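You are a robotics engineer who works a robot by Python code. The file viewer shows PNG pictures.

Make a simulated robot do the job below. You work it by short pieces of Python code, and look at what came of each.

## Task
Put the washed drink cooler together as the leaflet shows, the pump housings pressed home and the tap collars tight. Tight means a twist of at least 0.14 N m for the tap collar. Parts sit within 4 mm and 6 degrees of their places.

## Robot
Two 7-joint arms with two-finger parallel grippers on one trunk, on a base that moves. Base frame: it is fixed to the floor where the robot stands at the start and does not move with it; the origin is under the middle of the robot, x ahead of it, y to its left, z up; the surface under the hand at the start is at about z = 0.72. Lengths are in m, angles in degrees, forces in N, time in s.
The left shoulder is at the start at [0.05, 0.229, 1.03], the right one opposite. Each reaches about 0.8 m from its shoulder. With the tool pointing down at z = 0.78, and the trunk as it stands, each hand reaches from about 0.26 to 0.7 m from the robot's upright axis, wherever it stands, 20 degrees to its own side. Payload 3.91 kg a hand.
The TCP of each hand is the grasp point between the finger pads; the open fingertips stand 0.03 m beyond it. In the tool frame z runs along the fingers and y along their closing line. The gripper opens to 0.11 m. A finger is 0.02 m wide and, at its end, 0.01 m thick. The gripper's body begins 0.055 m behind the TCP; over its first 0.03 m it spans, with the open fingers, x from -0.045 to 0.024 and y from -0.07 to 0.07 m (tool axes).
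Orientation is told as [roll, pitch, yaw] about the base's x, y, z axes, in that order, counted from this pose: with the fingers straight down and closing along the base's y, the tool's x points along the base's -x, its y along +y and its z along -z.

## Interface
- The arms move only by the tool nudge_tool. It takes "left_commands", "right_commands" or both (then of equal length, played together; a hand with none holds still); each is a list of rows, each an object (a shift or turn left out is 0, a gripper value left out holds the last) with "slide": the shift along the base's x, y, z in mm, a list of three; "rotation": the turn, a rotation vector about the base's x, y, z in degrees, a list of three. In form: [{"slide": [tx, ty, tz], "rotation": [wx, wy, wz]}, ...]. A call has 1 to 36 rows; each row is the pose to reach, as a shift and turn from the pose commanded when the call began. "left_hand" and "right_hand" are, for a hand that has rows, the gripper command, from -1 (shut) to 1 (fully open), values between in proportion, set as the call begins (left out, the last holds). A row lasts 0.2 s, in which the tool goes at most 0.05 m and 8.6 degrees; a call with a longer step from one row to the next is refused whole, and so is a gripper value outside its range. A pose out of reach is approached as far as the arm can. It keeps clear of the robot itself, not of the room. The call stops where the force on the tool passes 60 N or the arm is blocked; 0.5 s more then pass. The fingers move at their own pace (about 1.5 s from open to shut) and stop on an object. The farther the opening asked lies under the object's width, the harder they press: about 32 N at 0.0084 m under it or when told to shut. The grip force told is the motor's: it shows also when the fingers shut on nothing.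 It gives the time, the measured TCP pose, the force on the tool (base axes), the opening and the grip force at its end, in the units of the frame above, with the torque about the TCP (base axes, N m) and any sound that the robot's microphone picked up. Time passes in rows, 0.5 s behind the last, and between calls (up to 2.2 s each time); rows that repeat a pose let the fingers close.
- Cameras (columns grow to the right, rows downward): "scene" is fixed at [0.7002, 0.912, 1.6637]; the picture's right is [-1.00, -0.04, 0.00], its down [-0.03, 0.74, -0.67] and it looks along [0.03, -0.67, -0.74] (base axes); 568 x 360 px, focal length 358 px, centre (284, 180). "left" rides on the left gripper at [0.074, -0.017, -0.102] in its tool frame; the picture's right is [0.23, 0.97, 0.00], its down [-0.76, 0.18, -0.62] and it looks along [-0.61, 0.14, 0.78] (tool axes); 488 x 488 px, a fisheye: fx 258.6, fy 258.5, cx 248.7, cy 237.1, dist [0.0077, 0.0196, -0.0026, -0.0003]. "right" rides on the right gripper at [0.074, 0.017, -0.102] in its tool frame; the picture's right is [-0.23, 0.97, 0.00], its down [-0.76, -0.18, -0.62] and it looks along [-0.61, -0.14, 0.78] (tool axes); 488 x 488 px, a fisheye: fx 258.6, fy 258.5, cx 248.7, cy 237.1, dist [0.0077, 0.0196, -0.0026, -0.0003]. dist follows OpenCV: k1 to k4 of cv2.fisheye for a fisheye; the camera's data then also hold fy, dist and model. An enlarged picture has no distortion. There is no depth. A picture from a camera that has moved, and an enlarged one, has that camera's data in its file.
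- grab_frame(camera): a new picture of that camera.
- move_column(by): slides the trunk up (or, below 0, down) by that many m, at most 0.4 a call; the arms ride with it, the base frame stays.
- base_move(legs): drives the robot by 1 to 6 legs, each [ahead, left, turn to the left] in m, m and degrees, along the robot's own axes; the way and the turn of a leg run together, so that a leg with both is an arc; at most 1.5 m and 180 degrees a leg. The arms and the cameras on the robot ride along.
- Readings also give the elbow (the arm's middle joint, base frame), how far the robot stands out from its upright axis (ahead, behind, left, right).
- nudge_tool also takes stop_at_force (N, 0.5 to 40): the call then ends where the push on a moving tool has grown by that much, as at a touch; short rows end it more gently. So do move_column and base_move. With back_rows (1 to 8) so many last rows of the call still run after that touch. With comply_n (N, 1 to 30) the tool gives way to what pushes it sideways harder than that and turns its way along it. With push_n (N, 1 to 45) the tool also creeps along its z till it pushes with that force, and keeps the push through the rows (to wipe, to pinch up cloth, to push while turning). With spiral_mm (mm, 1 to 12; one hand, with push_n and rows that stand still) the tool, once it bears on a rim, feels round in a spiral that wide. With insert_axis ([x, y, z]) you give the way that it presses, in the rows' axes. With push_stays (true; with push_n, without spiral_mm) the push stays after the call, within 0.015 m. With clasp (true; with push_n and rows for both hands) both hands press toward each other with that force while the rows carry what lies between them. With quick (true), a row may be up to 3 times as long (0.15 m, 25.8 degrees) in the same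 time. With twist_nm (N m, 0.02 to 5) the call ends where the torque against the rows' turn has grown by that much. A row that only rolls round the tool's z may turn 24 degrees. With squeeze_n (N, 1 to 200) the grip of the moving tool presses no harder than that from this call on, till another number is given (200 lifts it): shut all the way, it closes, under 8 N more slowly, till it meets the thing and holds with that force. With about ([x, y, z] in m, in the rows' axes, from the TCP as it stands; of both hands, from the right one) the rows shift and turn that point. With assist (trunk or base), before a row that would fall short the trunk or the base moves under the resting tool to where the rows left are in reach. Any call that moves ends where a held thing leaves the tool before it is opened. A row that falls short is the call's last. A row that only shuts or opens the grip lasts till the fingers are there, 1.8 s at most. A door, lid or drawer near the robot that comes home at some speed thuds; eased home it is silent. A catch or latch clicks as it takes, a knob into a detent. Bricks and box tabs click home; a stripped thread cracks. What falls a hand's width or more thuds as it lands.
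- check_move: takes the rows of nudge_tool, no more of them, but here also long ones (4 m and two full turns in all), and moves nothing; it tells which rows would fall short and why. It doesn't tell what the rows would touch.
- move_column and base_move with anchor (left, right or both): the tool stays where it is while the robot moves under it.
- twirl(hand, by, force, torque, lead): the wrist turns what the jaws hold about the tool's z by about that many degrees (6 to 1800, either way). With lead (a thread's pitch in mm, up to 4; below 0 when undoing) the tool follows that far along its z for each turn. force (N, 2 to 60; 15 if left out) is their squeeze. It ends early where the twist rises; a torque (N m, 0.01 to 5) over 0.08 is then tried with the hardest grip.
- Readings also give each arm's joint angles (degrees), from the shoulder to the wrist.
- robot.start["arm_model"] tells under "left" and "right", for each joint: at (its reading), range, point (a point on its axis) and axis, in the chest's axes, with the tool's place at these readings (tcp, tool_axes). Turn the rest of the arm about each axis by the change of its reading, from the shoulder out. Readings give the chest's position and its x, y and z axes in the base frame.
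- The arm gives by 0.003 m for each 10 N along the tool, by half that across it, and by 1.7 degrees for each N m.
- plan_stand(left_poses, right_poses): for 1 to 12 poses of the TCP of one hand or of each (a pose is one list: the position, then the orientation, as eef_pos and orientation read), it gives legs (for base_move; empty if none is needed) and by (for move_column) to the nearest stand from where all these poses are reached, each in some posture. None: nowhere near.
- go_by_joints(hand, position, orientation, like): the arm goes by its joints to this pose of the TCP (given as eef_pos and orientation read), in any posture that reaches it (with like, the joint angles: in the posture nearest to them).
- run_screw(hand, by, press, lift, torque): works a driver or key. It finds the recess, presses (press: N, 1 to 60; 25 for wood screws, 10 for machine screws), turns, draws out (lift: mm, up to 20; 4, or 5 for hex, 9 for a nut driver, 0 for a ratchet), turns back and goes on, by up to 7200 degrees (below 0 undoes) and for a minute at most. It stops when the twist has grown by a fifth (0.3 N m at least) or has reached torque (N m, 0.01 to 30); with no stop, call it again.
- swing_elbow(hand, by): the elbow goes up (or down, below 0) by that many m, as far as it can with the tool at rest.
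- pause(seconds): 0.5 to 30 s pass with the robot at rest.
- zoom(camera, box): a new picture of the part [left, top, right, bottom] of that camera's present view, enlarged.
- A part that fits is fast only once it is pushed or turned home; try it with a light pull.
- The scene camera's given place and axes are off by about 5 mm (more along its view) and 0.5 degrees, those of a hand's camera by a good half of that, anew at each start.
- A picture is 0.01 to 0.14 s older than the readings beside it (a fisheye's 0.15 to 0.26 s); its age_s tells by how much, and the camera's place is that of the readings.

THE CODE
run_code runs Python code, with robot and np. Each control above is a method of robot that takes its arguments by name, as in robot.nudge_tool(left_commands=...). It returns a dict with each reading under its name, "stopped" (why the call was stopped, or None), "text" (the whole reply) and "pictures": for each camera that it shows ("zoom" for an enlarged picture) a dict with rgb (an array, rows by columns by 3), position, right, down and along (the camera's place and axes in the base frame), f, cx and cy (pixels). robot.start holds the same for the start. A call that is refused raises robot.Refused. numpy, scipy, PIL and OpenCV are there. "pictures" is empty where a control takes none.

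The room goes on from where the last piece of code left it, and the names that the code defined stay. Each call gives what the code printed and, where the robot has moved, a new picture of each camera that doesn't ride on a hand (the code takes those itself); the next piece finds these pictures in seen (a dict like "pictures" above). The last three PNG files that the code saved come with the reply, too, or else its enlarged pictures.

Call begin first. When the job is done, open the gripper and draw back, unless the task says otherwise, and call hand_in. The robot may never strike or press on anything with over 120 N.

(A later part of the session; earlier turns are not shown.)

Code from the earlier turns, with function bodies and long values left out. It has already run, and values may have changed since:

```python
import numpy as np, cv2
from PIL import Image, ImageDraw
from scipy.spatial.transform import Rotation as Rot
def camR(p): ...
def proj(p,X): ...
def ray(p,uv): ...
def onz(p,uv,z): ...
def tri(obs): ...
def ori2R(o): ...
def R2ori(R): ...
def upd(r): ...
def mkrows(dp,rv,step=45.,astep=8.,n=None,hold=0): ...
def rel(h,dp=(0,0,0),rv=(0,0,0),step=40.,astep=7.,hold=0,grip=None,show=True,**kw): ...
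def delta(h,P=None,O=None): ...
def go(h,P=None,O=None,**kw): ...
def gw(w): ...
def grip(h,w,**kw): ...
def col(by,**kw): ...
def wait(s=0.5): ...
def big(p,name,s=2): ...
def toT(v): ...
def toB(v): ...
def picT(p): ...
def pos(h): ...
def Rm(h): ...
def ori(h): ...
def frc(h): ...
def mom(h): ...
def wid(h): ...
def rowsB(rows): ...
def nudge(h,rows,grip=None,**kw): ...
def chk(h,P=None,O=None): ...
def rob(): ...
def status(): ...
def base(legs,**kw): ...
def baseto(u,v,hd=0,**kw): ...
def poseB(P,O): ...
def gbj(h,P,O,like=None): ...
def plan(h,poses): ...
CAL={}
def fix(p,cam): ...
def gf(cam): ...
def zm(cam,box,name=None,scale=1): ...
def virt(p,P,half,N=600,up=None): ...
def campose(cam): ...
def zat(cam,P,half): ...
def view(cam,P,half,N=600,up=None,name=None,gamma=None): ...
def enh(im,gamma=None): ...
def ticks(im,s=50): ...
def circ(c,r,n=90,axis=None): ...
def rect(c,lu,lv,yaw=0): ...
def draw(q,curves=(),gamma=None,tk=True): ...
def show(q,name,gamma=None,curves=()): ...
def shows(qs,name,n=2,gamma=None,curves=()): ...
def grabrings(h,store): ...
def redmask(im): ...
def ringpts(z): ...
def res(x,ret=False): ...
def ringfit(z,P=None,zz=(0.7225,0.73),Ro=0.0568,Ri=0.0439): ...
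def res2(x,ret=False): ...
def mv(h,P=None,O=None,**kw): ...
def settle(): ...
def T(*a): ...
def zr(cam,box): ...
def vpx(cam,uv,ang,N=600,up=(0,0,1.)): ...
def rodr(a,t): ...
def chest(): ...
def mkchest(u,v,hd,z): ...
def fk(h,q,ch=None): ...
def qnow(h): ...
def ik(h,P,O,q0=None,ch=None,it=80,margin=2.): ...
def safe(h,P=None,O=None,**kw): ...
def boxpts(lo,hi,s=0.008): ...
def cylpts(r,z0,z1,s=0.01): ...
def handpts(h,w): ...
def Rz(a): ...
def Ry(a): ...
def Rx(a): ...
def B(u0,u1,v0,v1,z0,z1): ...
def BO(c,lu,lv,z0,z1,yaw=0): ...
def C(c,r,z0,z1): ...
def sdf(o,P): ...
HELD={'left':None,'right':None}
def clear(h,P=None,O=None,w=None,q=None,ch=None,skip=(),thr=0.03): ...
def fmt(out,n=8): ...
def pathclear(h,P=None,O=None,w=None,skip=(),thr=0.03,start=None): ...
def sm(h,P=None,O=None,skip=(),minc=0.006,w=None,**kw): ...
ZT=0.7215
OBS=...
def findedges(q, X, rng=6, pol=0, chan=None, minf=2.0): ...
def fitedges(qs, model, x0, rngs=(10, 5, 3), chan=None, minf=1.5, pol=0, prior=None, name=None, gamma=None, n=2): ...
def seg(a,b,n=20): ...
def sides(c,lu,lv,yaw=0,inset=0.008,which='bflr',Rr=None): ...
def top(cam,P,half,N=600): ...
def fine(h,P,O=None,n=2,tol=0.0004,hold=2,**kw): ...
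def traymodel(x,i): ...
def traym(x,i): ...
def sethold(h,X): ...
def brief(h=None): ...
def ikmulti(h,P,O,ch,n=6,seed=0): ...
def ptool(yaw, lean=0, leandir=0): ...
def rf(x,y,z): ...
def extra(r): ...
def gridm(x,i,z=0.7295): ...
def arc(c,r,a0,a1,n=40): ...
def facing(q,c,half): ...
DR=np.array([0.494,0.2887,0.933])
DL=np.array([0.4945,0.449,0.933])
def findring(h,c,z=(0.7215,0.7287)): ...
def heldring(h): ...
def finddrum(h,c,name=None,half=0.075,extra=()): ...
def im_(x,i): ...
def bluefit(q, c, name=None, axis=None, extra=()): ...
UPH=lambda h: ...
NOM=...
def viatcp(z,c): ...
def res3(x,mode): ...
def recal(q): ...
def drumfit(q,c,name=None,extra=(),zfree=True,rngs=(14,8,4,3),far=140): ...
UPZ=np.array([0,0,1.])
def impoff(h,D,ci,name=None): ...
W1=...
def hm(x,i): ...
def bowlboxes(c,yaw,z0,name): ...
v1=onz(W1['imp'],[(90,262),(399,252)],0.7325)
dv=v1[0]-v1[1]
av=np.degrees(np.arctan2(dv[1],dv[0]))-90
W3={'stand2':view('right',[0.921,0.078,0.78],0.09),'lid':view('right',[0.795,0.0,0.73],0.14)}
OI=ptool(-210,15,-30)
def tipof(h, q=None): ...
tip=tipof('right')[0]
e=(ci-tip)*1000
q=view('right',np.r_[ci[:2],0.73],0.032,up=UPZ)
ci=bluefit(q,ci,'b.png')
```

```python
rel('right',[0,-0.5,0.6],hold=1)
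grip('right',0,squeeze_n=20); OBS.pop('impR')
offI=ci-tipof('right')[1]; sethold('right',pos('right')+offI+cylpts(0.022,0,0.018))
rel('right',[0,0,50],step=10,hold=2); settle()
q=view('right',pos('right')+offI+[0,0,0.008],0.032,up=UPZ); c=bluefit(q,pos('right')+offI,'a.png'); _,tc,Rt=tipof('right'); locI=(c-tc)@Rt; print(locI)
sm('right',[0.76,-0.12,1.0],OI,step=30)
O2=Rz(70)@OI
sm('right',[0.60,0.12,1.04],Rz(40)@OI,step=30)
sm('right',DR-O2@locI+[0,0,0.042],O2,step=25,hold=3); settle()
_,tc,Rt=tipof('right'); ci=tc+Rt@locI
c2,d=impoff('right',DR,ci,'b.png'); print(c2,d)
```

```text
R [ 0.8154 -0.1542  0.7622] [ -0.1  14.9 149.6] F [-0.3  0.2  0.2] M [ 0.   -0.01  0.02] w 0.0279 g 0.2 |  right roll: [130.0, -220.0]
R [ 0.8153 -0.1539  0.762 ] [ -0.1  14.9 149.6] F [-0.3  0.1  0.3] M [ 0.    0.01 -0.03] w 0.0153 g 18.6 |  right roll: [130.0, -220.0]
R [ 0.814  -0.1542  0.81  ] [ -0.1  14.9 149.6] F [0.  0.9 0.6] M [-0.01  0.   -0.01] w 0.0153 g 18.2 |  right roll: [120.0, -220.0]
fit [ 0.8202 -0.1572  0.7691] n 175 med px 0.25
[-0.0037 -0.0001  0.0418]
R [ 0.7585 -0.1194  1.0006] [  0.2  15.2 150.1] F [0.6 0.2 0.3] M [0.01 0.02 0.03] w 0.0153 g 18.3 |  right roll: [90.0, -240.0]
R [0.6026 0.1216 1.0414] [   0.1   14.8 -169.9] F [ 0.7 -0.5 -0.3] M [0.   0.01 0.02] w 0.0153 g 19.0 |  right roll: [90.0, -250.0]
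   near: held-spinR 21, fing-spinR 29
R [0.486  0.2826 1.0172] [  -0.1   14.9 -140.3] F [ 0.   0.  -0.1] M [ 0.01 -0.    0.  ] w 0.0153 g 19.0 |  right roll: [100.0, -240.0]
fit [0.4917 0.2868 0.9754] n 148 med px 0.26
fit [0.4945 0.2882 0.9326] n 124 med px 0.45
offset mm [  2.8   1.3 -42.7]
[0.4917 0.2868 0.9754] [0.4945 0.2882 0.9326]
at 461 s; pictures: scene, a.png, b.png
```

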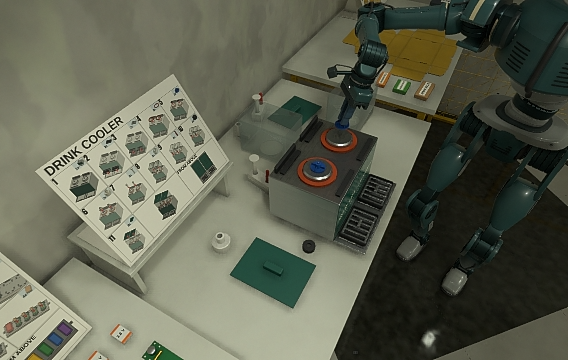

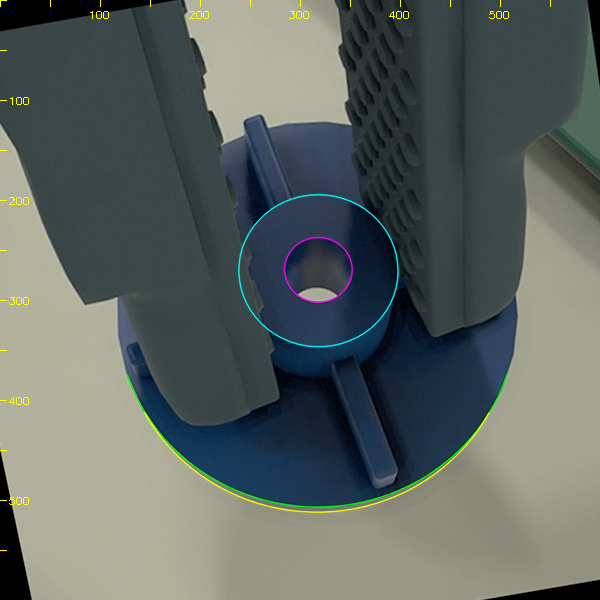

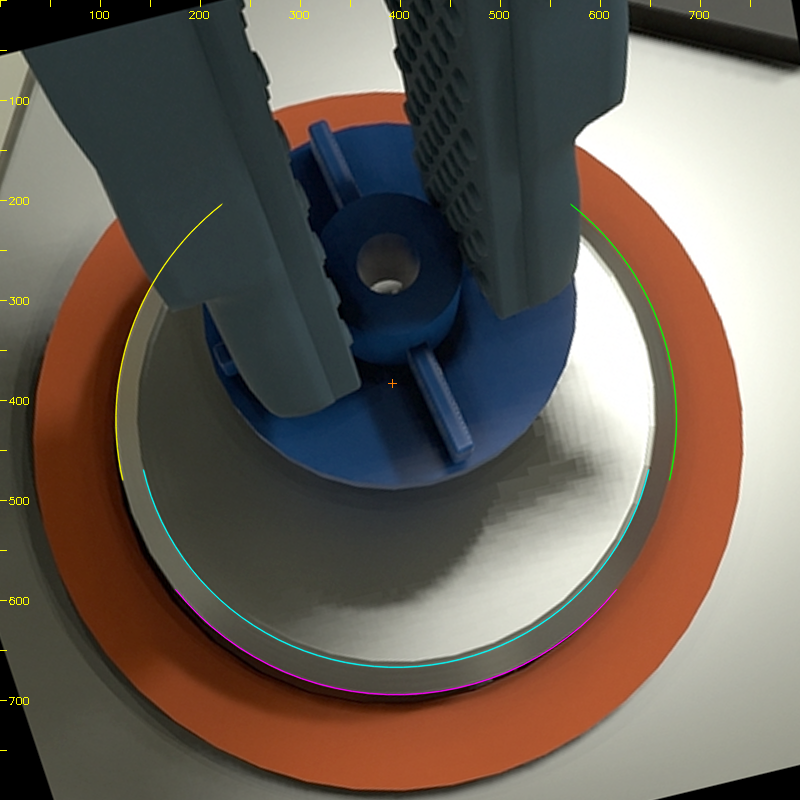

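```python
rel('right',[2.8,1.3,-16],step=5,hold=2); settle()
c2,d=impoff('right',d,c2+[0.0028,0.0013,-0.016],'a.png'); e=(d-c2)*1000
if np.hypot(*e[:2])>0.4: rel('right',[e[0],e[1],0],hold=2)
z0=pos('right')[2]
rel('right',[0,0,e[2]-2],step=1.5,stop_at_force=2.5); print('went',pos('right')[2]-z0,'of',e[2]); settle()
c2,d=impoff('right',d,c2+[e[0]/1000,e[1]/1000,pos('right')[2]-z0],'b.png')
```

```text
R [0.4891 0.2841 0.9995] [  -0.1   14.9 -140.3] F [ 0.   0.1 -0.5] M [-0.03 -0.   -0.01] w 0.0153 g 18.6 |  right roll: [100.0, -240.0]
fit [0.4951 0.2886 0.9581] n 162 med px 0.27
fit [0.4946 0.2884 0.9318] n 127 med px 0.33
offset mm [ -0.5  -0.1 -26.3]
R [0.4892 0.284  0.9997] [  -0.1   14.9 -140.3] F [ 0.2 -0.7 -0.8] M [-0.   -0.01  0.01] w 0.0153 g 18.2 |  right roll: [100.0, -240.0]
R [0.4887 0.285  0.9742] [  -0.1   14.9 -140.3] F [ 0.8 -0.3  0.6] M [ 0.01 -0.05  0.  ] w 0.0153 g 18.3 | STOP stopped in row 19 (right hand): touch right roll: [100.0, -240.0]
went -0.025500000000000078 of -26.27639212337818
fit [0.4943 0.2894 0.9323] n 154 med px 0.26
fit [0.4936 0.2884 0.9308] n 87 med px 0.56
offset mm [-0.7 -1.1 -1.6]
at 469 s; pictures: scene, a.png, b.png
```

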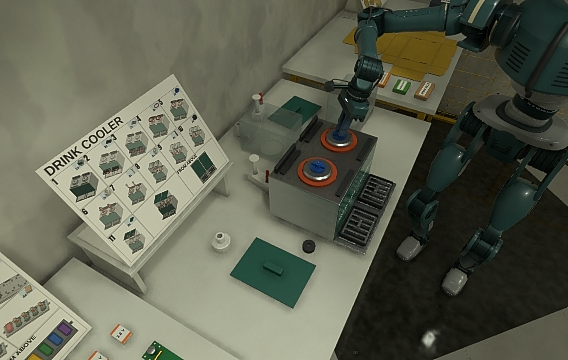

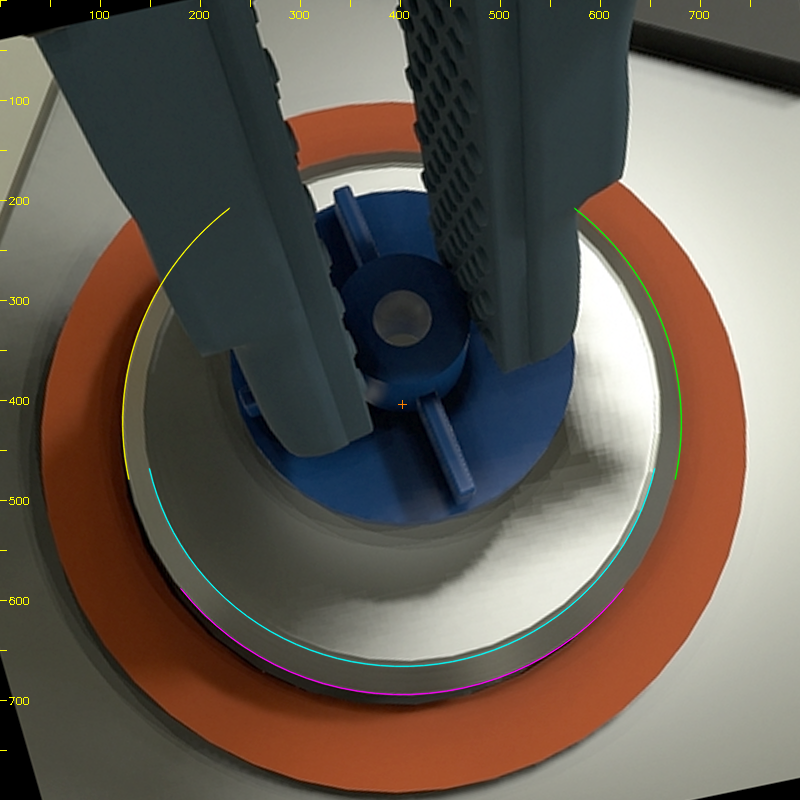

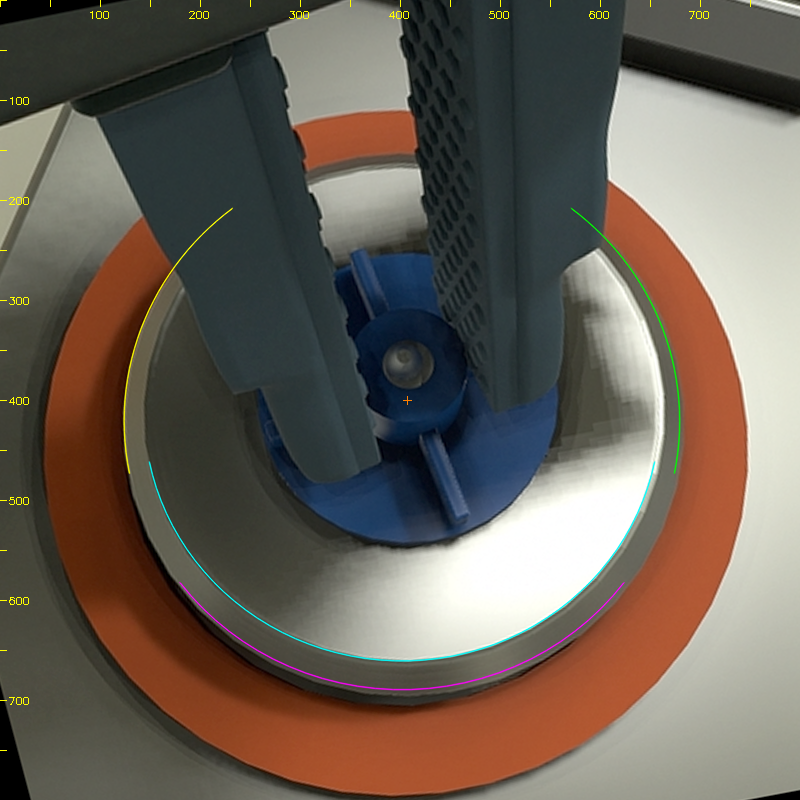

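```python
grip('right',0.035,squeeze_n=200); HELD['right']=None
rel('right',[-4,-4,60],step=15)
OBS['impDR']=C(DR,0.022,0.93,0.951)
def search(h,tip,w,yaws,leans,skip,ch=None,q0=None,n=8,up=0.12):
    res=[]
    for yaw in yaws:
        for lean in leans:
            O=Rz(yaw)@ptool(0,lean); P=np.asarray(tip)-0.0285*O[:,2]
            c=min([min(list(clear(h,P+[0,0,dz],O,w,None,skip=skip,thr=0.05).values())+[0.05]) for dz in np.linspace(0,up,5)])
            res.append((c,yaw,lean))
    res.sort(reverse=True)
    for c,yaw,lean in res[:n]:
        O=Rz(yaw)@ptool(0,lean); P=np.asarray(tip)-0.0285*O[:,2]; qq,e=ik(h,P,O,q0,ch,it=200)
        print(round(c*1000),'yaw',yaw,'lean',lean,np.round(qq),round(e,4),fmt(clear(h,P,O,w,qq,ch,skip=skip),4))
search('right',[0.6118,0.145,0.75],0.04,range(-270,90,10),(0,),('houR','table'))
search('right',[0.6118,0.145,0.75],0.04,range(-270,90,10),(-8,8),('houR','table'))
```

```text
R [0.4887 0.2849 0.9742] [  -0.1   14.9 -140.3] F [ 1.2 -0.3  0.7] M [-0.02 -0.02 -0.03] w 0.0351 g 0.0 |  right roll: [100.0, -240.0]
R [0.486  0.2792 1.0341] [  -0.1   14.9 -140.3] F [0.7 0.7 0.5] M [0.01 0.06 0.  ] w 0.0351 g 0.1 |  right roll: [100.0, -240.0]
17 yaw 70 lean 0 [   6.   41.    6.   78. -140.   90.  169.] 0.0001 body-cooler 17, cam-bowlAf 19, body-bowlBb 21, body-bowlBl 21
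16 yaw 60 lean 0 [   8.   30.   19.   78. -155.   97.  170.] 0.0001 body-cooler 16, body-bowlBb 24, body-bowlBl 24, cam-bowlAf 26
11 yaw 80 lean 0 [   7.   56.  -15.   78. -122.   78.  170.] 0.0 body-bowlBb 11, body-bowlBl 11, cam-bowlAf 16, body-cooler 18
10 yaw 50 lean 0 [  11.   25.   27.   77. -162.   99.  170.] 0.0155 body-cooler 10, body-bowlBl 19, body-bowlBb 19, wrist-rail 29
10 yaw -100 lean 0 [ 43.  72. -76.  78. -98.  57.  -2.] 0.0001 cam-bowlBb 10, cam-cooler 10, body-bowlBb 11, body-bowlBl 11
10 yaw -240 lean 0 [  37.   72.  -68.   78. -100.   59.  138.] 0.0 body-bowlBl 10, body-bowlBb 10, cam-bowlAf 12, body-cooler 17
9 yaw -260 lean 0 [  36.   72.  -66.   78. -100.   60.  158.] 0.0 body-bowlBl 9, body-bowlBb 9, cam-bowlAf 9, body-cooler 19
9 yaw -250 lean 0 [  37.   72.  -67.   78. -100.   59.  148.] 0.0 cam-bowlAf 9, body-bowlBl 11, body-bowlBb 11, body-cooler 17
19 yaw 50 lean 8 [   6.   21.   31.   85. -162.   93.  170.] 0.0116 body-cooler 19, cam-bowlAf 20, body-bowlBl 29, body-bowlBb 29
14 yaw 40 lean 8 [   7.   19.   37.   83. -162.   92.  170.] 0.0449 body-cooler 14, fore-bowlAr 28, fore-bowlAf 29
13 yaw -110 lean -8 [  40.   77.  -77.   84. -100.   46.   12.] 0.0 cam-bowlBb 13, cam-bowlBl 15, cam-cooler 21, cam-rail 24
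11 yaw -140 lean -8 [  40.   76.  -76.   86. -108.   49.   48.] 0.0 cam-bowlBb 11, cam-bowlBl 11, body-cooler 14
11 yaw -130 lean -8 [  40.   76.  -76.   85. -105.   48.   36.] 0.0001 cam-bowlBl 11, cam-bowlBb 11, body-cooler 19
10 yaw -120 lean -8 [  40.   77.  -77.   85. -103.   47.   24.] 0.0002 cam-bowlBl 10, cam-bowlBb 10, body-cooler 26
10 yaw -100 lean -8 [ 40.  77. -77.  83. -97.  46.  -1.] 0.0001 cam-cooler 10, cam-rail 12, cam-bowlBb 19, body-bowlBb 23
10 yaw 30 lean 8 [  47.   76.  -84.   86. -108.   49. -120.] 0.0 body-cooler 10
at 471 s; pictures: scene
```

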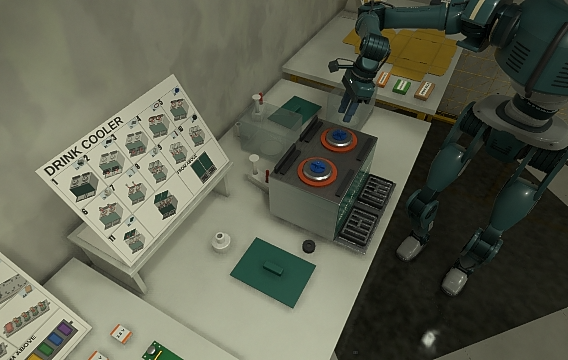

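```python
def houfit(q,c,name=None,extra=(),bottom=True,rngs=(14,8,4,3),neck=True):
    # c: centre of the housing's underside
    a0=np.mean(facing(q,c,0))
    def m(x,i):
        o=[arc(x+[0,0,0.0509],0.013,a0-150,a0+150,50),arc(x+[0,0,0.0509],0.0082,0,360,50),arc(x+[0,0,0.0279],0.013,a0-50,a0+50,20),arc(x+[0,0,0.0279],0.0268,a0-60,a0+60,30),arc(x+[0,0,0.0262],0.0289,a0+85,a0+115,15),arc(x+[0,0,0.0262],0.0289,a0-115,a0-85,15)]
        return o+([arc(x,0.0289,a0-60,a0+60,40)] if bottom else [])
    x=fitedges([q],m,c,rngs=rngs,minf=0.5)
    if name: show(q,name,0.8,m(x,0)+list(extra))
    return x
sm('right',[0.55,0.18,1.08],ptool(-40,0),grip=gw(0.042))
OH=ptool(60,0)
sm('right',[0.6118,0.14,1.02],OH)
sm('right',[0.6118,0.143,0.92],OH,step=20,hold=3); settle(); status()
q=view('right',[0.6118,0.145,0.75],0.045,up=UPZ); ch_=houfit(q,[0.6118,0.145,0.721],'a.png')
F=campose('right'); Image.fromarray(draw(F,[rect([0.776,0.2375,0.87],0.2,0.14,178.7),rect([0.572,-0.0712,0.87],0.2,0.14,86.7),rect([0.5005,0.3693,0.912],0.223,0.3175)],0.8)).resize((976,976)).save('b.png')
```

```text
R [0.5499 0.1797 1.0803] [  0.    0.1 -39.9] F [ 0.3 -0.2 -0.4] M [-0.01 -0.   -0.02] w 0.0422 g 0.1 |  right roll: [210.0, -120.0]
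R [0.6109 0.1414 1.019 ] [-0.1  0.1 60.1] F [-0.4 -0.5  0.7] M [0.01 0.02 0.02] w 0.0422 g 0.1 |  right roll: [330.0, -10.0]
R [0.6128 0.1425 0.9202] [-0.1  0.1 60.1] F [0.2 0.2 0.1] M [-0.    0.03  0.  ] w 0.0422 g 0.2 |  right roll: [330.0, -10.0]
L [-0.1262  0.3391  1.0996] [ 0.1  0.2 72.2] F [ 0.6 -0.5 -0.6] M [-0.    0.01  0.  ] w 0.0354 g 0.1 |  
R [0.6127 0.1426 0.9205] [-0.1  0.1 60.1] F [0.8 0.3 0. ] M [ 0.01  0.   -0.03] w 0.0422 g 0.1 |  
robot [ 0.0067 -0.0604 72.1   ] chest z 1.2116 travel [-0.432, 0.071] t 480.4
left q [87.2, 65.5, -69.9, 128.6, 100.4, -104.5, 64.4] elbow [-0.4108  0.2819  1.2131]
right q [50.4, 85.0, -65.9, 93.8, -94.4, 75.1, -159.4] elbow [ 0.5459 -0.1413  1.1906]
fit [0.6128 0.1455 0.7205] n 195 med px 0.46
at 480 s; pictures: scene, a.png, b.png
```

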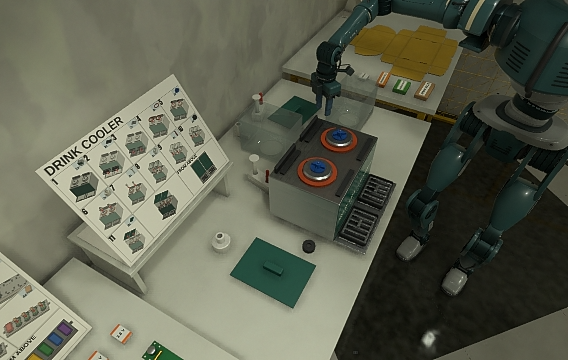

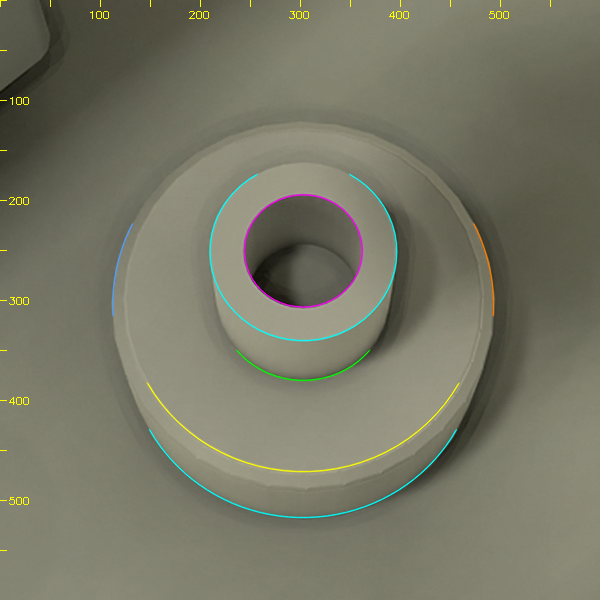

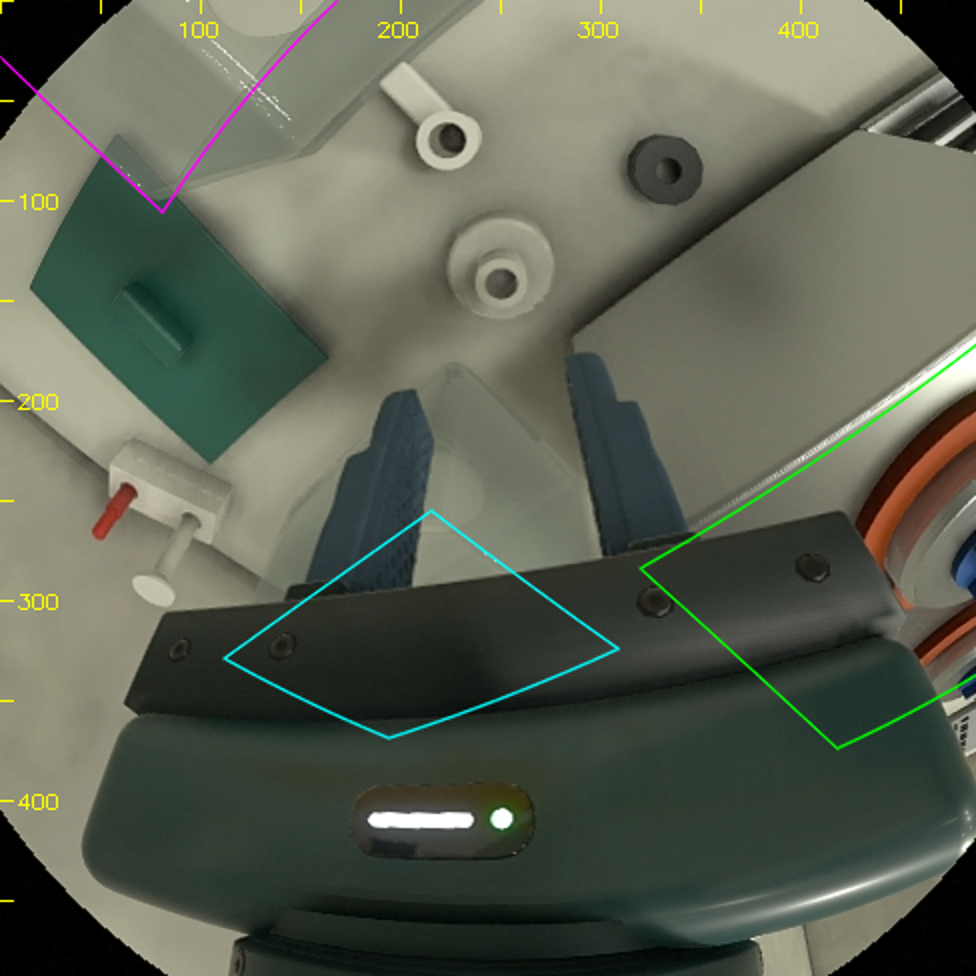

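```python
e=(ch_+[0,0,0.028]-tipof('right')[0])*1000; print(e)
sm('right',pos('right')+e/1000+[0,0,0.008],OH,step=12,skip=('houR',),stop_at_force=6,hold=2)
rel('right',[0,0,-12],step=1.5,stop_at_force=3); settle()
q=view('right',[0.6118,0.145,0.75],0.045,up=UPZ); ch_=houfit(q,ch_,'a.png'); e=(ch_+[0,0,0.028]-tipof('right')[0])*1000; print(e)
assert abs(e[2])<3
rel('right',[e[0],e[1],0.6],hold=1)
grip('right',0); OBS.pop('houR'); OBS.pop('houRn')
sethold('right',pos('right')+[0,0,-0.057]+cylpts(0.029,0,0.028))
sm('right',pos('right')+[0,0,0.25],OH,step=20,hold=2,minc=-0.01); settle()
c=tipof('right')[0]-[0,0,0.0285]; q=view('right',c+[0,0,0.025],0.045,up=UPZ); c=houfit(q,c,'b.png'); _,tc,Rt=tipof('right'); locH=(c-tc)@Rt; print(locH)
```

```text
[  -0.0135    2.8609 -143.3121]
   near: body-cooler 16, body-bowlBb 23, body-bowlBl 23, cam-bowlAf 27, body-rail 28
R [0.6124 0.1448 0.7841] [ 0.4  0.  60.1] F [ 0.4 -0.1 -0.4] M [0.01 0.   0.  ] w 0.0422 g 0.1 |  right roll: [330.0, -10.0]
R [0.611  0.1436 0.7781] [ 0.3 -0.1 60. ] F [-0.  -0.2 -0.1] M [-0.01 -0.   -0.02] w 0.0422 g 0.1 | STOP stopped in row 7 (right hand): touch right roll: [330.0, -10.0]
fit [0.6115 0.1449 0.7205] n 181 med px 0.53
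[-0.326  -0.5001 -1.5985]
R [0.6109 0.1437 0.7782] [ 0.3 -0.1 60. ] F [0.5 0.2 0.4] M [-0.01 -0.   -0.02] w 0.0422 g 0.2 |  right roll: [330.0, -10.0]
R [0.6109 0.1437 0.7783] [ 0.3 -0.1 60. ] F [-0.1 -0.7  0.6] M [ 0.    0.   -0.01] w 0.0246 g 32.1 |  right roll: [330.0, -10.0]
   near: held-table 14, body-cooler 18, body-bowlBl 24, body-bowlBb 24, body-rail 28
R [0.6113 0.1468 1.0312] [-0.1  0.  60.1] F [ 0.6  0.8 -0.7] M [ 0.02  0.01 -0.02] w 0.0246 g 32.0 |  right roll: [330.0, -10.0]
fit [0.6118 0.1458 0.9724] n 180 med px 0.65
[0.0006 0.     0.058 ]
at 494 s; pictures: scene, a.png, b.png
```

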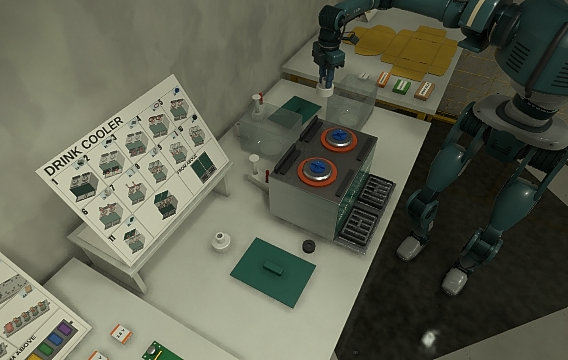

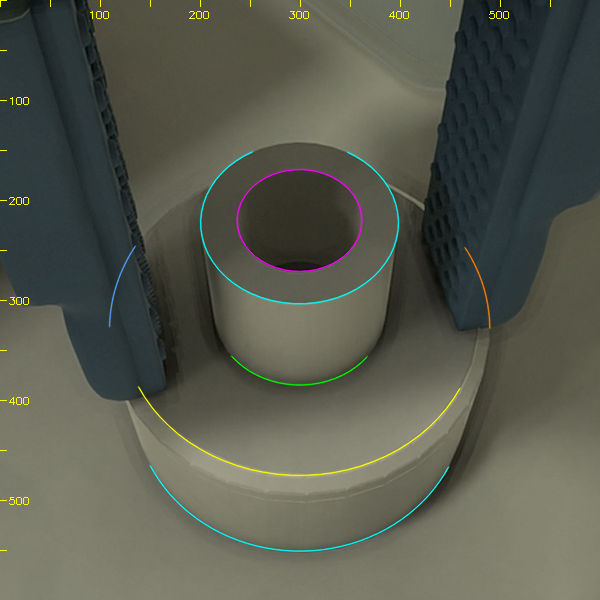

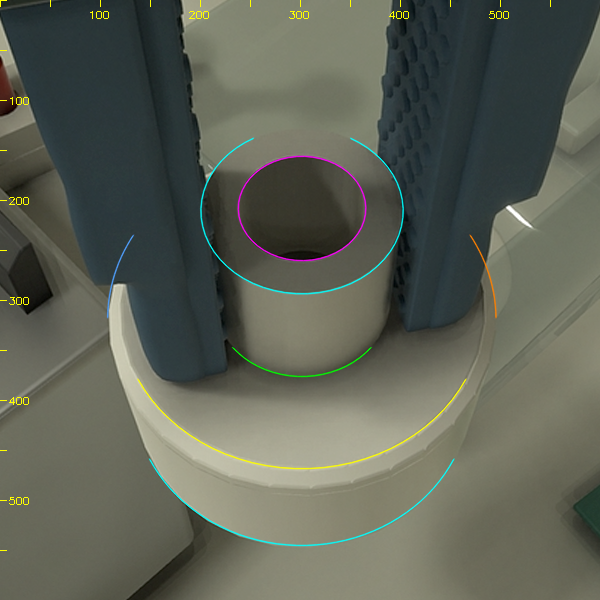

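```python
def houoff(h,D,name=None):
    _,tc,Rt=tipof(h); c=tc+Rt@locH
    q2=view(h,D+[0,0,0.012],0.068,up=UPZ,N=800); c2=houfit(q2,c,rngs=(8,4,3)); d=drumfit(q2,D,name,extra=[circ(c2,0.0289),circ(c2+[0,0,0.0509],0.0082)],far=120); print('offset mm',np.round((d-c2)*1000,1),'by grip',np.round((d-c)*1000,1)); return c2,d
O2=ptool(20,0)
sm('right',[0.60,0.16,1.05],OH)
sm('right',DR-O2@locH+[0,0,0.05],O2,step=25,hold=2)
sm('right',DR-O2@locH+[0,0,0.028],O2,step=10,hold=3,minc=0.002); settle()
c2,d=houoff('right',DR,'a.png')
```

```text
R [0.6016 0.1592 1.0489] [-0.1  0.  60. ] F [-0.5 -0.1 -0.4] M [-0.01  0.02  0.  ] w 0.0246 g 32.4 |  right roll: [320.0, -10.0]
   near: held-spinR 28
R [0.4945 0.2874 1.0423] [ 0.3 -0.1 19.9] F [ 0.3 -0.9 -0.5] M [-0.01 -0.   -0.01] w 0.0246 g 32.0 |  right roll: [270.0, -70.0]
   near: held-impDR 13, held-spinR 26, held-drumR 28
R [0.4928 0.2899 1.018 ] [-0.2 -0.2 20. ] F [ 0.4 -0.5 -0.8] M [ 0.01  0.03 -0.02] w 0.0246 g 32.1 |  right roll: [270.0, -70.0]
fit [0.493  0.2893 0.9593] n 191 med px 0.50
fit [0.4938 0.2879 0.9319] n 119 med px 0.49
offset mm [  0.7  -1.4 -27.4] by grip [  0.6  -1.3 -27.5]
at 498 s; pictures: scene, a.png
```

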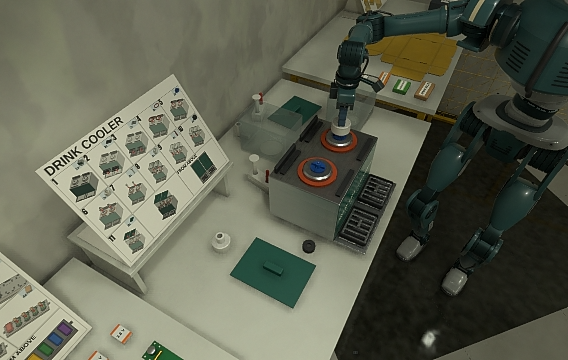

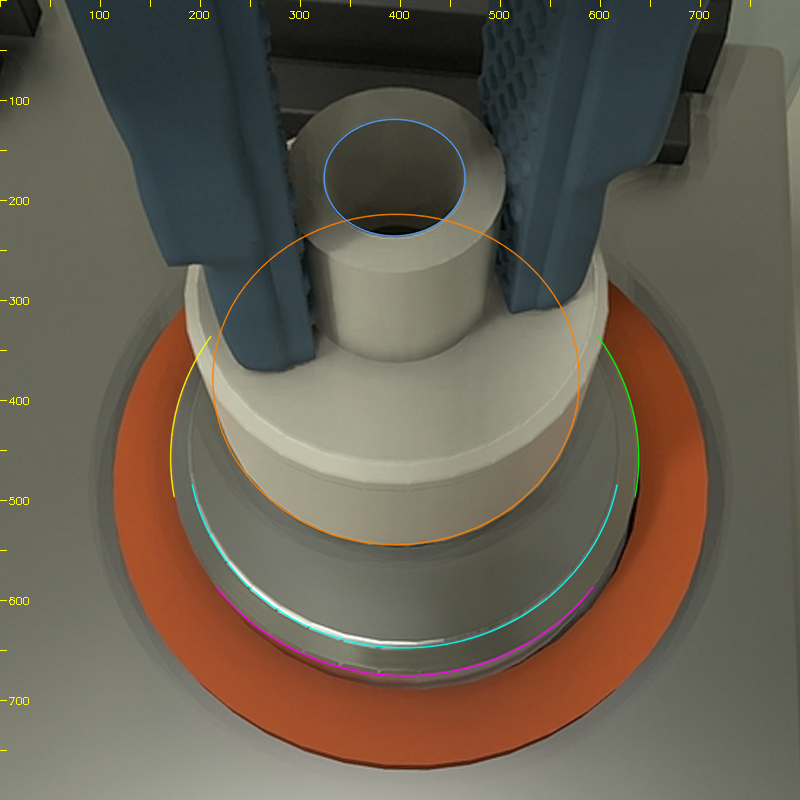

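```python
rel('right',[0.7,-1.4,-12],step=4,hold=2,stop_at_force=4); settle()
c2,d=houoff('right',d); e=(d-c2)*1000
if np.hypot(*e[:2])>0.4: rel('right',[e[0],e[1],0],hold=2)
rel('right',[0,0,e[2]-3],step=1,stop_at_force=4); settle()
c2,d=houoff('right',d,'a.png')
```

```text
R [0.4931 0.2886 1.0048] [-0.2 -0.1 20. ] F [ 0.4  0.8 -0.4] M [-0.01 -0.02  0.01] w 0.0246 g 32.4 |  right roll: [270.0, -70.0]
fit [0.4939 0.2884 0.9466] n 195 med px 0.50
fit [0.4944 0.2879 0.9318] n 123 med px 0.44
offset mm [  0.5  -0.5 -14.8] by grip [  0.3  -0.5 -14.9]
R [0.4947 0.2881 1.0045] [-0.2 -0.2 20. ] F [-0.   0.8  0.1] M [-0.01 -0.02  0.01] w 0.0246 g 32.2 |  right roll: [270.0, -70.0]
R [0.4941 0.2882 0.991 ] [-0.1 -0.2 20. ] F [-0.2 -0.7  0.2] M [ 0.1   0.04 -0.02] w 0.0246 g 32.0 | STOP stopped in row 18 (right hand): touch right roll: [270.0, -70.0] / heard: snap
fit [0.494  0.2884 0.9327] n 193 med px 0.47
fit [0.4938 0.2883 0.9319] n 128 med px 0.50
offset mm [-0.2 -0.1 -0.9] by grip [-0.2 -0.2 -1. ]
at 506 s; pictures: scene, a.png
```

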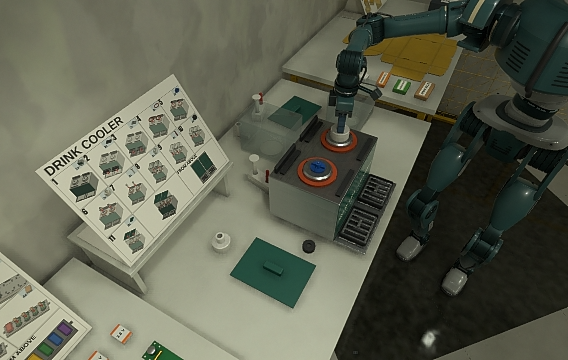

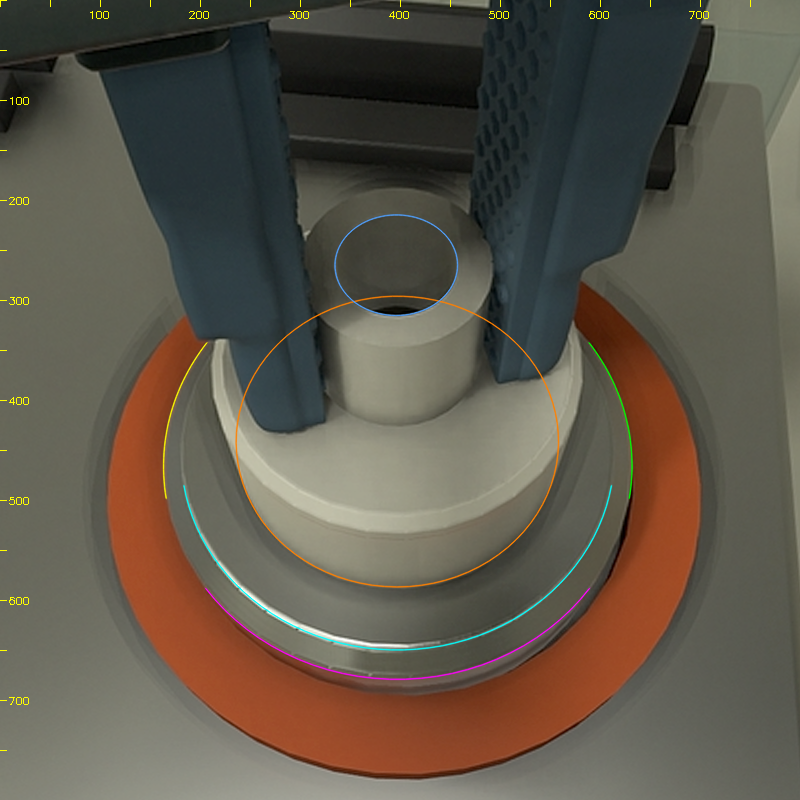

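```python
for k in range(3):
    rel('right',[0,0,-2],step=1,hold=3)
    if frc('right')[2]>17: break
n=k+1
rel('right',[0,0,2*n],step=2,hold=3)
rel('right',[0,0,2.0],step=0.5,hold=3,stop_at_force=3)
settle(); brief('right'); c2,d=houoff('right',d,'a.png')
```

```text
R [0.4941 0.2882 0.991 ] [-0.1 -0.1 20. ] F [-2.  -2.1  3.5] M [ 0.03  0.06 -0.01] w 0.0246 g 31.7 |  right roll: [270.0, -70.0]
R [0.4941 0.2882 0.991 ] [-0.1 -0.1 20. ] F [-2.4 -2.2  7.7] M [-0.05  0.08  0.01] w 0.0246 g 31.8 |  right roll: [270.0, -70.0]
R [0.4941 0.2882 0.991 ] [ 0.  -0.2 20.1] F [-2.  -0.7 10.7] M [-0.06  0.04 -0.04] w 0.0246 g 32.1 |  right roll: [270.0, -70.0]
R [0.4941 0.2882 0.991 ] [ 0.  -0.2 20.1] F [-1.4  2.2 -1.2] M [0.09 0.07 0.  ] w 0.0246 g 32.0 |  right roll: [270.0, -70.0]
R [0.4941 0.2882 0.991 ] [-0.1 -0.2 20.1] F [-0.1  1.5  0.2] M [0.1  0.08 0.  ] w 0.0246 g 32.2 | STOP stopped in row 5 (right hand): touch right roll: [270.0, -70.0]
R [0.4941 0.2882 0.991 ] [-0.1 -0.2 20.1] F [-0.8  0.3  0.3] M [0.12 0.01 0.01] w 0.0246 g 32.7 |  
fit [0.494  0.2884 0.9328] n 193 med px 0.47
fit [0.4938 0.2884 0.9319] n 128 med px 0.49
offset mm [-0.2 -0.1 -0.9] by grip [-0.3 -0.1 -1. ]
at 512 s; pictures: scene, a.png
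```

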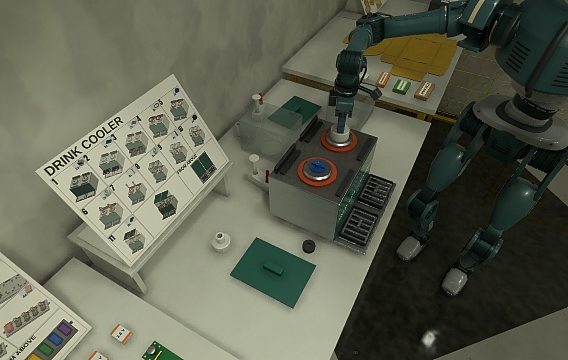

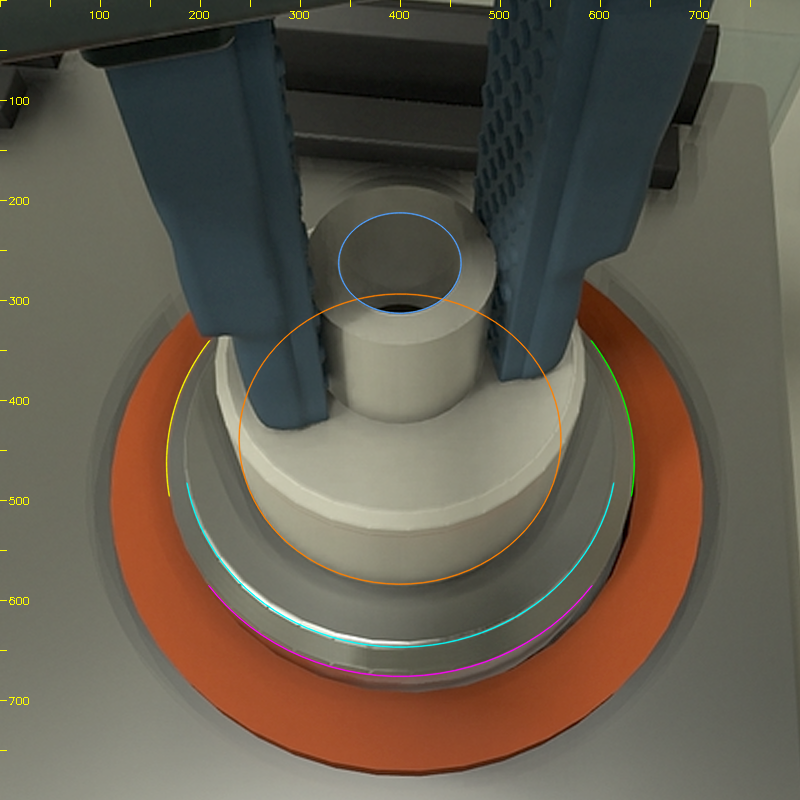

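```python
rel('right',[0,0,-11],step=2,hold=3)
rel('right',[0,0,11],step=3,hold=2)
grip('right',0.045); HELD['right']=None
rel('right',[0,0,70],step=20)
OBS['houDR']=C(DR,0.029,0.93,0.961); OBS['houDRn']=C(DR,0.013,0.93,0.984); OBS.pop('spinR'); OBS.pop('impDR')
sm('right',rf(0.38,-0.22,1.14),ptool(rob()[2]-40,0))
baseto(-0.008,-0.06,72); baseto(-0.008,-0.06,0); sm('right',rf(0.33,-0.27,1.12),[0,0,0])
baseto(-0.005,0.55,0); sm('left',rf(0.40,0.25,1.10),[0,0,-20],grip=gw(0.042)); baseto(0.0,0.55,-50)
search('left',[0.6885,0.6947,0.75],0.042,range(-200,90,15),(0,),('houL','table'),up=0.25)
```

```text
R [0.4941 0.2881 0.991 ] [ 0.1 -0.3 20.1] F [-0.3 -0.5 20.5] M [-0.13  0.1   0.02] w 0.0246 g 31.6 |  right roll: [280.0, -70.0]
R [0.4941 0.2882 0.991 ] [ 0.1 -0.3 20.1] F [-0.   0.3  0.2] M [ 0.22 -0.    0.02] w 0.0246 g 31.9 |  right roll: [270.0, -70.0]
R [0.4947 0.2865 0.9911] [ 0.1 -0.3 20.1] F [ 0.4  0.5 -0.7] M [ 0.02  0.03 -0.02] w 0.0446 g 0.1 |  right roll: [270.0, -70.0]
R [0.4937 0.2867 1.0613] [ 0.  -0.3 20.1] F [-0.8  0.1 -0.4] M [ 0.02  0.03 -0.01] w 0.0446 g 0.0 |  right roll: [270.0, -70.0]
R [0.334  0.234  1.1404] [ 0.   0.3 31.9] F [-0.9 -0.1 -0.2] M [ 0.01 -0.02 -0.01] w 0.0446 g 0.1 |  right roll: [250.0, -90.0]
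robot [-0.0033 -0.0599 71.8   ] None []
robot [-0.014  -0.0573  0.6   ] None []
R [ 0.3189 -0.3243  1.1205] [ 0.4 -0.1 -0.2] F [-0.   0.1  0.3] M [-0.01 -0.02  0.  ] w 0.0446 g 0.1 |  right roll: [290.0, -50.0]
robot [0.0023 0.5441 0.1   ] None []
L [0.4026 0.795  1.099 ] [ -0.   -0.1 -20. ] F [ 0.   0.4 -0.5] M [ 0.02 -0.01  0.  ] w 0.0422 g 0.0 |  left roll: [210.0, -130.0]
robot [  0.0018   0.5542 -50.6   ] None []
15 yaw -5 lean 0 [ 51.  78. -93.  63. 103. -50.  26.] 0.0 body-easel1 15, body-easel3 26, wrist-easel1 27
14 yaw 10 lean 0 [ 51.  78. -93.  63. 103. -50.  41.] 0.0 body-easel1 14, body-easel3 24, wrist-easel1 27
13 yaw -20 lean 0 [ 51.  78. -93.  63. 103. -50.  11.] 0.0 body-easel1 13, body-easel3 23, wrist-easel1 27
13 yaw 25 lean 0 [ 51.  78. -93.  63. 103. -50.  56.] 0.0 body-easel1 13, body-easel3 23, wrist-easel1 27
9 yaw -35 lean 0 [ 51.  78. -93.  63. 103. -50.  -4.] 0.0 body-easel1 9, body-easel3 20, wrist-easel1 27
6 yaw 40 lean 0 [ 51.  78. -93.  63. 103. -50.  71.] 0.0 body-easel1 6, body-easel3 17, wrist-easel1 27, fing-easel1 30
3 yaw 85 lean 0 [ 51.  78. -92.  63. 103. -50. 116.] 0.0001 body-easel1 3, body-easel3 13, fing-easel1 25, wrist-easel1 27
3 yaw -95 lean 0 [ 51.  78. -92.  63. 103. -50. -64.] 0.0001 body-easel1 3, body-easel3 13, fing-easel1 25, wrist-easel1 27
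at 536 s; pictures: scene
```

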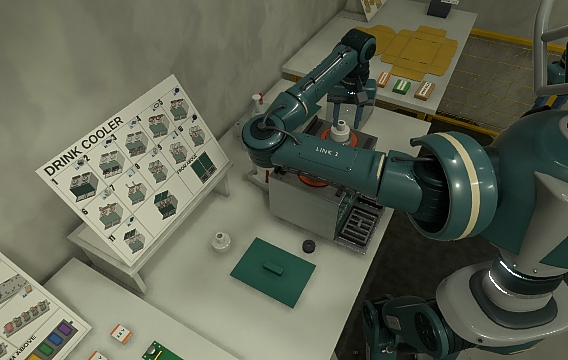

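```python
def sweep(u,v,hd,thr=0.05):
    a=rob(); out={}; c0,Rc0=chest()
    way=[(a[0]+t*(u-a[0]),a[1]+t*(v-a[1]),a[2]) for t in np.linspace(0,1,int(np.hypot(u-a[0],v-a[1])/0.02)+2)]+[(u,v,a[2]+t*(hd-a[2])) for t in np.linspace(0,1,int(abs(hd-a[2])/2)+2)]
    for uu,vv,hh in way:
        Rd=Rz(hh-a[2]); mp=lambda p: np.array([uu,vv,0])+Rd@(p-[a[0],a[1],0])
        for h in ('left','right'):
            for k,dd in clear(h,mp(pos(h)),Rd@Rm(h),None,qnow(h),(mp(c0),Rd@Rc0),thr=thr).items():
                kk=(h[0]+k[0],k[1]); out[kk]=min(out.get(kk,1),dd)
    return out
def drive(u,v,hd,minc=0.025):
    o=sweep(u,v,hd)
    if o: print('   drive near:',fmt(o,4))
    if o and min(o.values())<minc: raise RuntimeError('drive too close')
    return baseto(u,v,hd)
OH=ptool(-5,0)
sm('left',[0.62,0.66,1.06],OH)
sm('left',[0.682,0.6947,0.90],OH,step=20,hold=3); settle()
q=view('left',[0.6885,0.6947,0.75],0.045,up=UPZ); ch_=houfit(q,[0.6885,0.6947,0.721],'a.png',rngs=(20,10,5,3))
e=(ch_+[0,0,0.028]-tipof('left')[0])*1000; print(e)
```

```text
L [0.6204 0.6625 1.0596] [ 0.   0.2 -4.9] F [-0.7  0.2 -1. ] M [-0.02  0.    0.02] w 0.0422 g 0.1 |  left roll: [220.0, -120.0]
L [0.6818 0.6928 0.8993] [ 0.  -0.4 -5. ] F [1.2 0.1 0.6] M [ 0.    0.02 -0.02] w 0.0422 g 0.1 |  left roll: [200.0, -130.0]
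fit [0.6885 0.6943 0.7191] n 201 med px 0.46
[   6.9905    2.196  -124.0529]
at 541 s; pictures: scene, a.png
```

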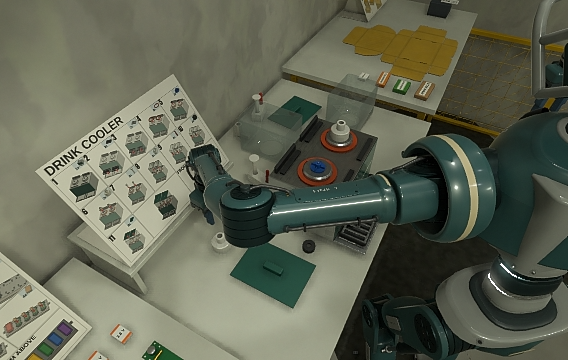

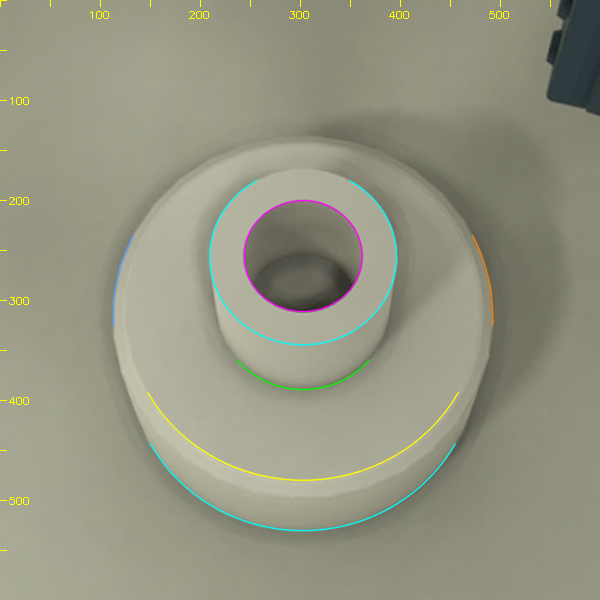

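```python
sm('left',pos('left')+e/1000+[0,0,0.009],OH,step=12,skip=('houL',),stop_at_force=6,hold=2)
rel('left',[0,0,-13],step=1.5,stop_at_force=3); settle()
q=view('left',[0.6885,0.6947,0.75],0.045,up=UPZ); ch_=houfit(q,ch_); e=(ch_+[0,0,0.028]-tipof('left')[0])*1000; print(e)
assert abs(e[2])<3
rel('left',[e[0],e[1],0.6],hold=1)
grip('left',0); OBS.pop('houL'); OBS.pop('houLn')
sethold('left',pos('left')+[0,0,-0.057]+cylpts(0.029,0,0.028))
rel('left',[0,0,25],step=10)
sm('left',[0.64,0.69,0.90],OH,step=20); sm('left',[0.60,0.66,1.05],OH,step=25,hold=2); settle()
c=tipof('left')[0]-[0,0,0.0285]; q=view('left',c+[0,0,0.025],0.045,up=UPZ); c=houfit(q,c,'b.png'); _,tc,Rt=tipof('left'); locH=(c-tc)@Rt; print(locH)
O2=ptool(-40,0)
sm('left',DL-O2@locH+[0,0,0.05],O2,step=25,hold=2)
sm('left',DL-O2@locH+[0,0,0.028],O2,step=10,hold=3,minc=0.002); settle()
c2,d=houoff('left',DL,'a.png')
```

```text
near: body-easel1 15, body-easel3 26, wrist-easel1 26
L [0.6894 0.6948 0.7845] [ 0.5 -0.1 -5. ] F [ 1.2 -0.8 -0.5] M [-0.03  0.02  0.01] w 0.0422 g 0.0 |  left roll: [200.0, -140.0]
L [0.6873 0.6939 0.7796] [ 0.3  0.  -5.1] F [-0.  -0.4 -0.8] M [-0.01 -0.02 -0.01] w 0.0422 g 0.1 | STOP stopped in row 6 (left hand): touch left roll: [200.0, -140.0]
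fit [0.688  0.6947 0.721 ] n 193 med px 0.27
[-0.1634  0.45   -2.2998]
L [0.6882 0.6944 0.7787] [ 0.5  0.  -4.9] F [ 0.5 -0.3 -0.2] M [-0.01  0.02  0.04] w 0.0422 g 0.0 |  left roll: [200.0, -140.0]
L [0.6886 0.6945 0.7786] [-0.   0.3 -4.9] F [-0.4  0.4  1.4] M [-0.01 -0.06  0.04] w 0.0244 g 32.2 |  left roll: [200.0, -140.0]
L [0.6891 0.6946 0.8045] [ 0.   0.4 -5.1] F [-0.  -0.4 -0.3] M [ 0.   -0.01  0.  ] w 0.0244 g 32.2 |  left roll: [200.0, -140.0]
   near: body-easel1 20
L [0.6393 0.6912 0.8995] [ 0.2  0.  -5.1] F [-0.   0.5 -0.5] M [-0.03 -0.   -0.01] w 0.0244 g 31.9 |  left roll: [210.0, -130.0]
L [0.6002 0.6596 1.0518] [ 0.2  0.  -5.1] F [ 0.1 -0.  -0.5] M [0.   0.02 0.01] w 0.0244 g 32.7 |  left roll: [220.0, -120.0]
fit [0.5997 0.6595 0.9922] n 184 med px 0.46
[ 0.0001 -0.      0.0596]
   near: held-spinL 30
L [0.4952 0.4491 1.0424] [ -0.3  -0.1 -39.5] F [ 0.8  0.3 -0.1] M [ 0.02 -0.    0.03] w 0.0244 g 31.7 |  left roll: [220.0, -110.0]
   near: held-impDL 14, held-spinL 25, held-drumL 29
L [0.4937 0.4497 1.0207] [  0.3  -0.3 -40. ] F [-0.5  0.6 -0.3] M [ 0.01 -0.03  0.02] w 0.0244 g 32.0 |  left roll: [220.0, -110.0]
fit [0.4939 0.449  0.9616] n 193 med px 0.46
fit [0.4948 0.4477 0.9323] n 124 med px 0.45
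offset mm [  0.9  -1.3 -29.3] by grip [  0.9  -1.3 -29.5]
at 560 s; pictures: scene, b.png, a.png
```

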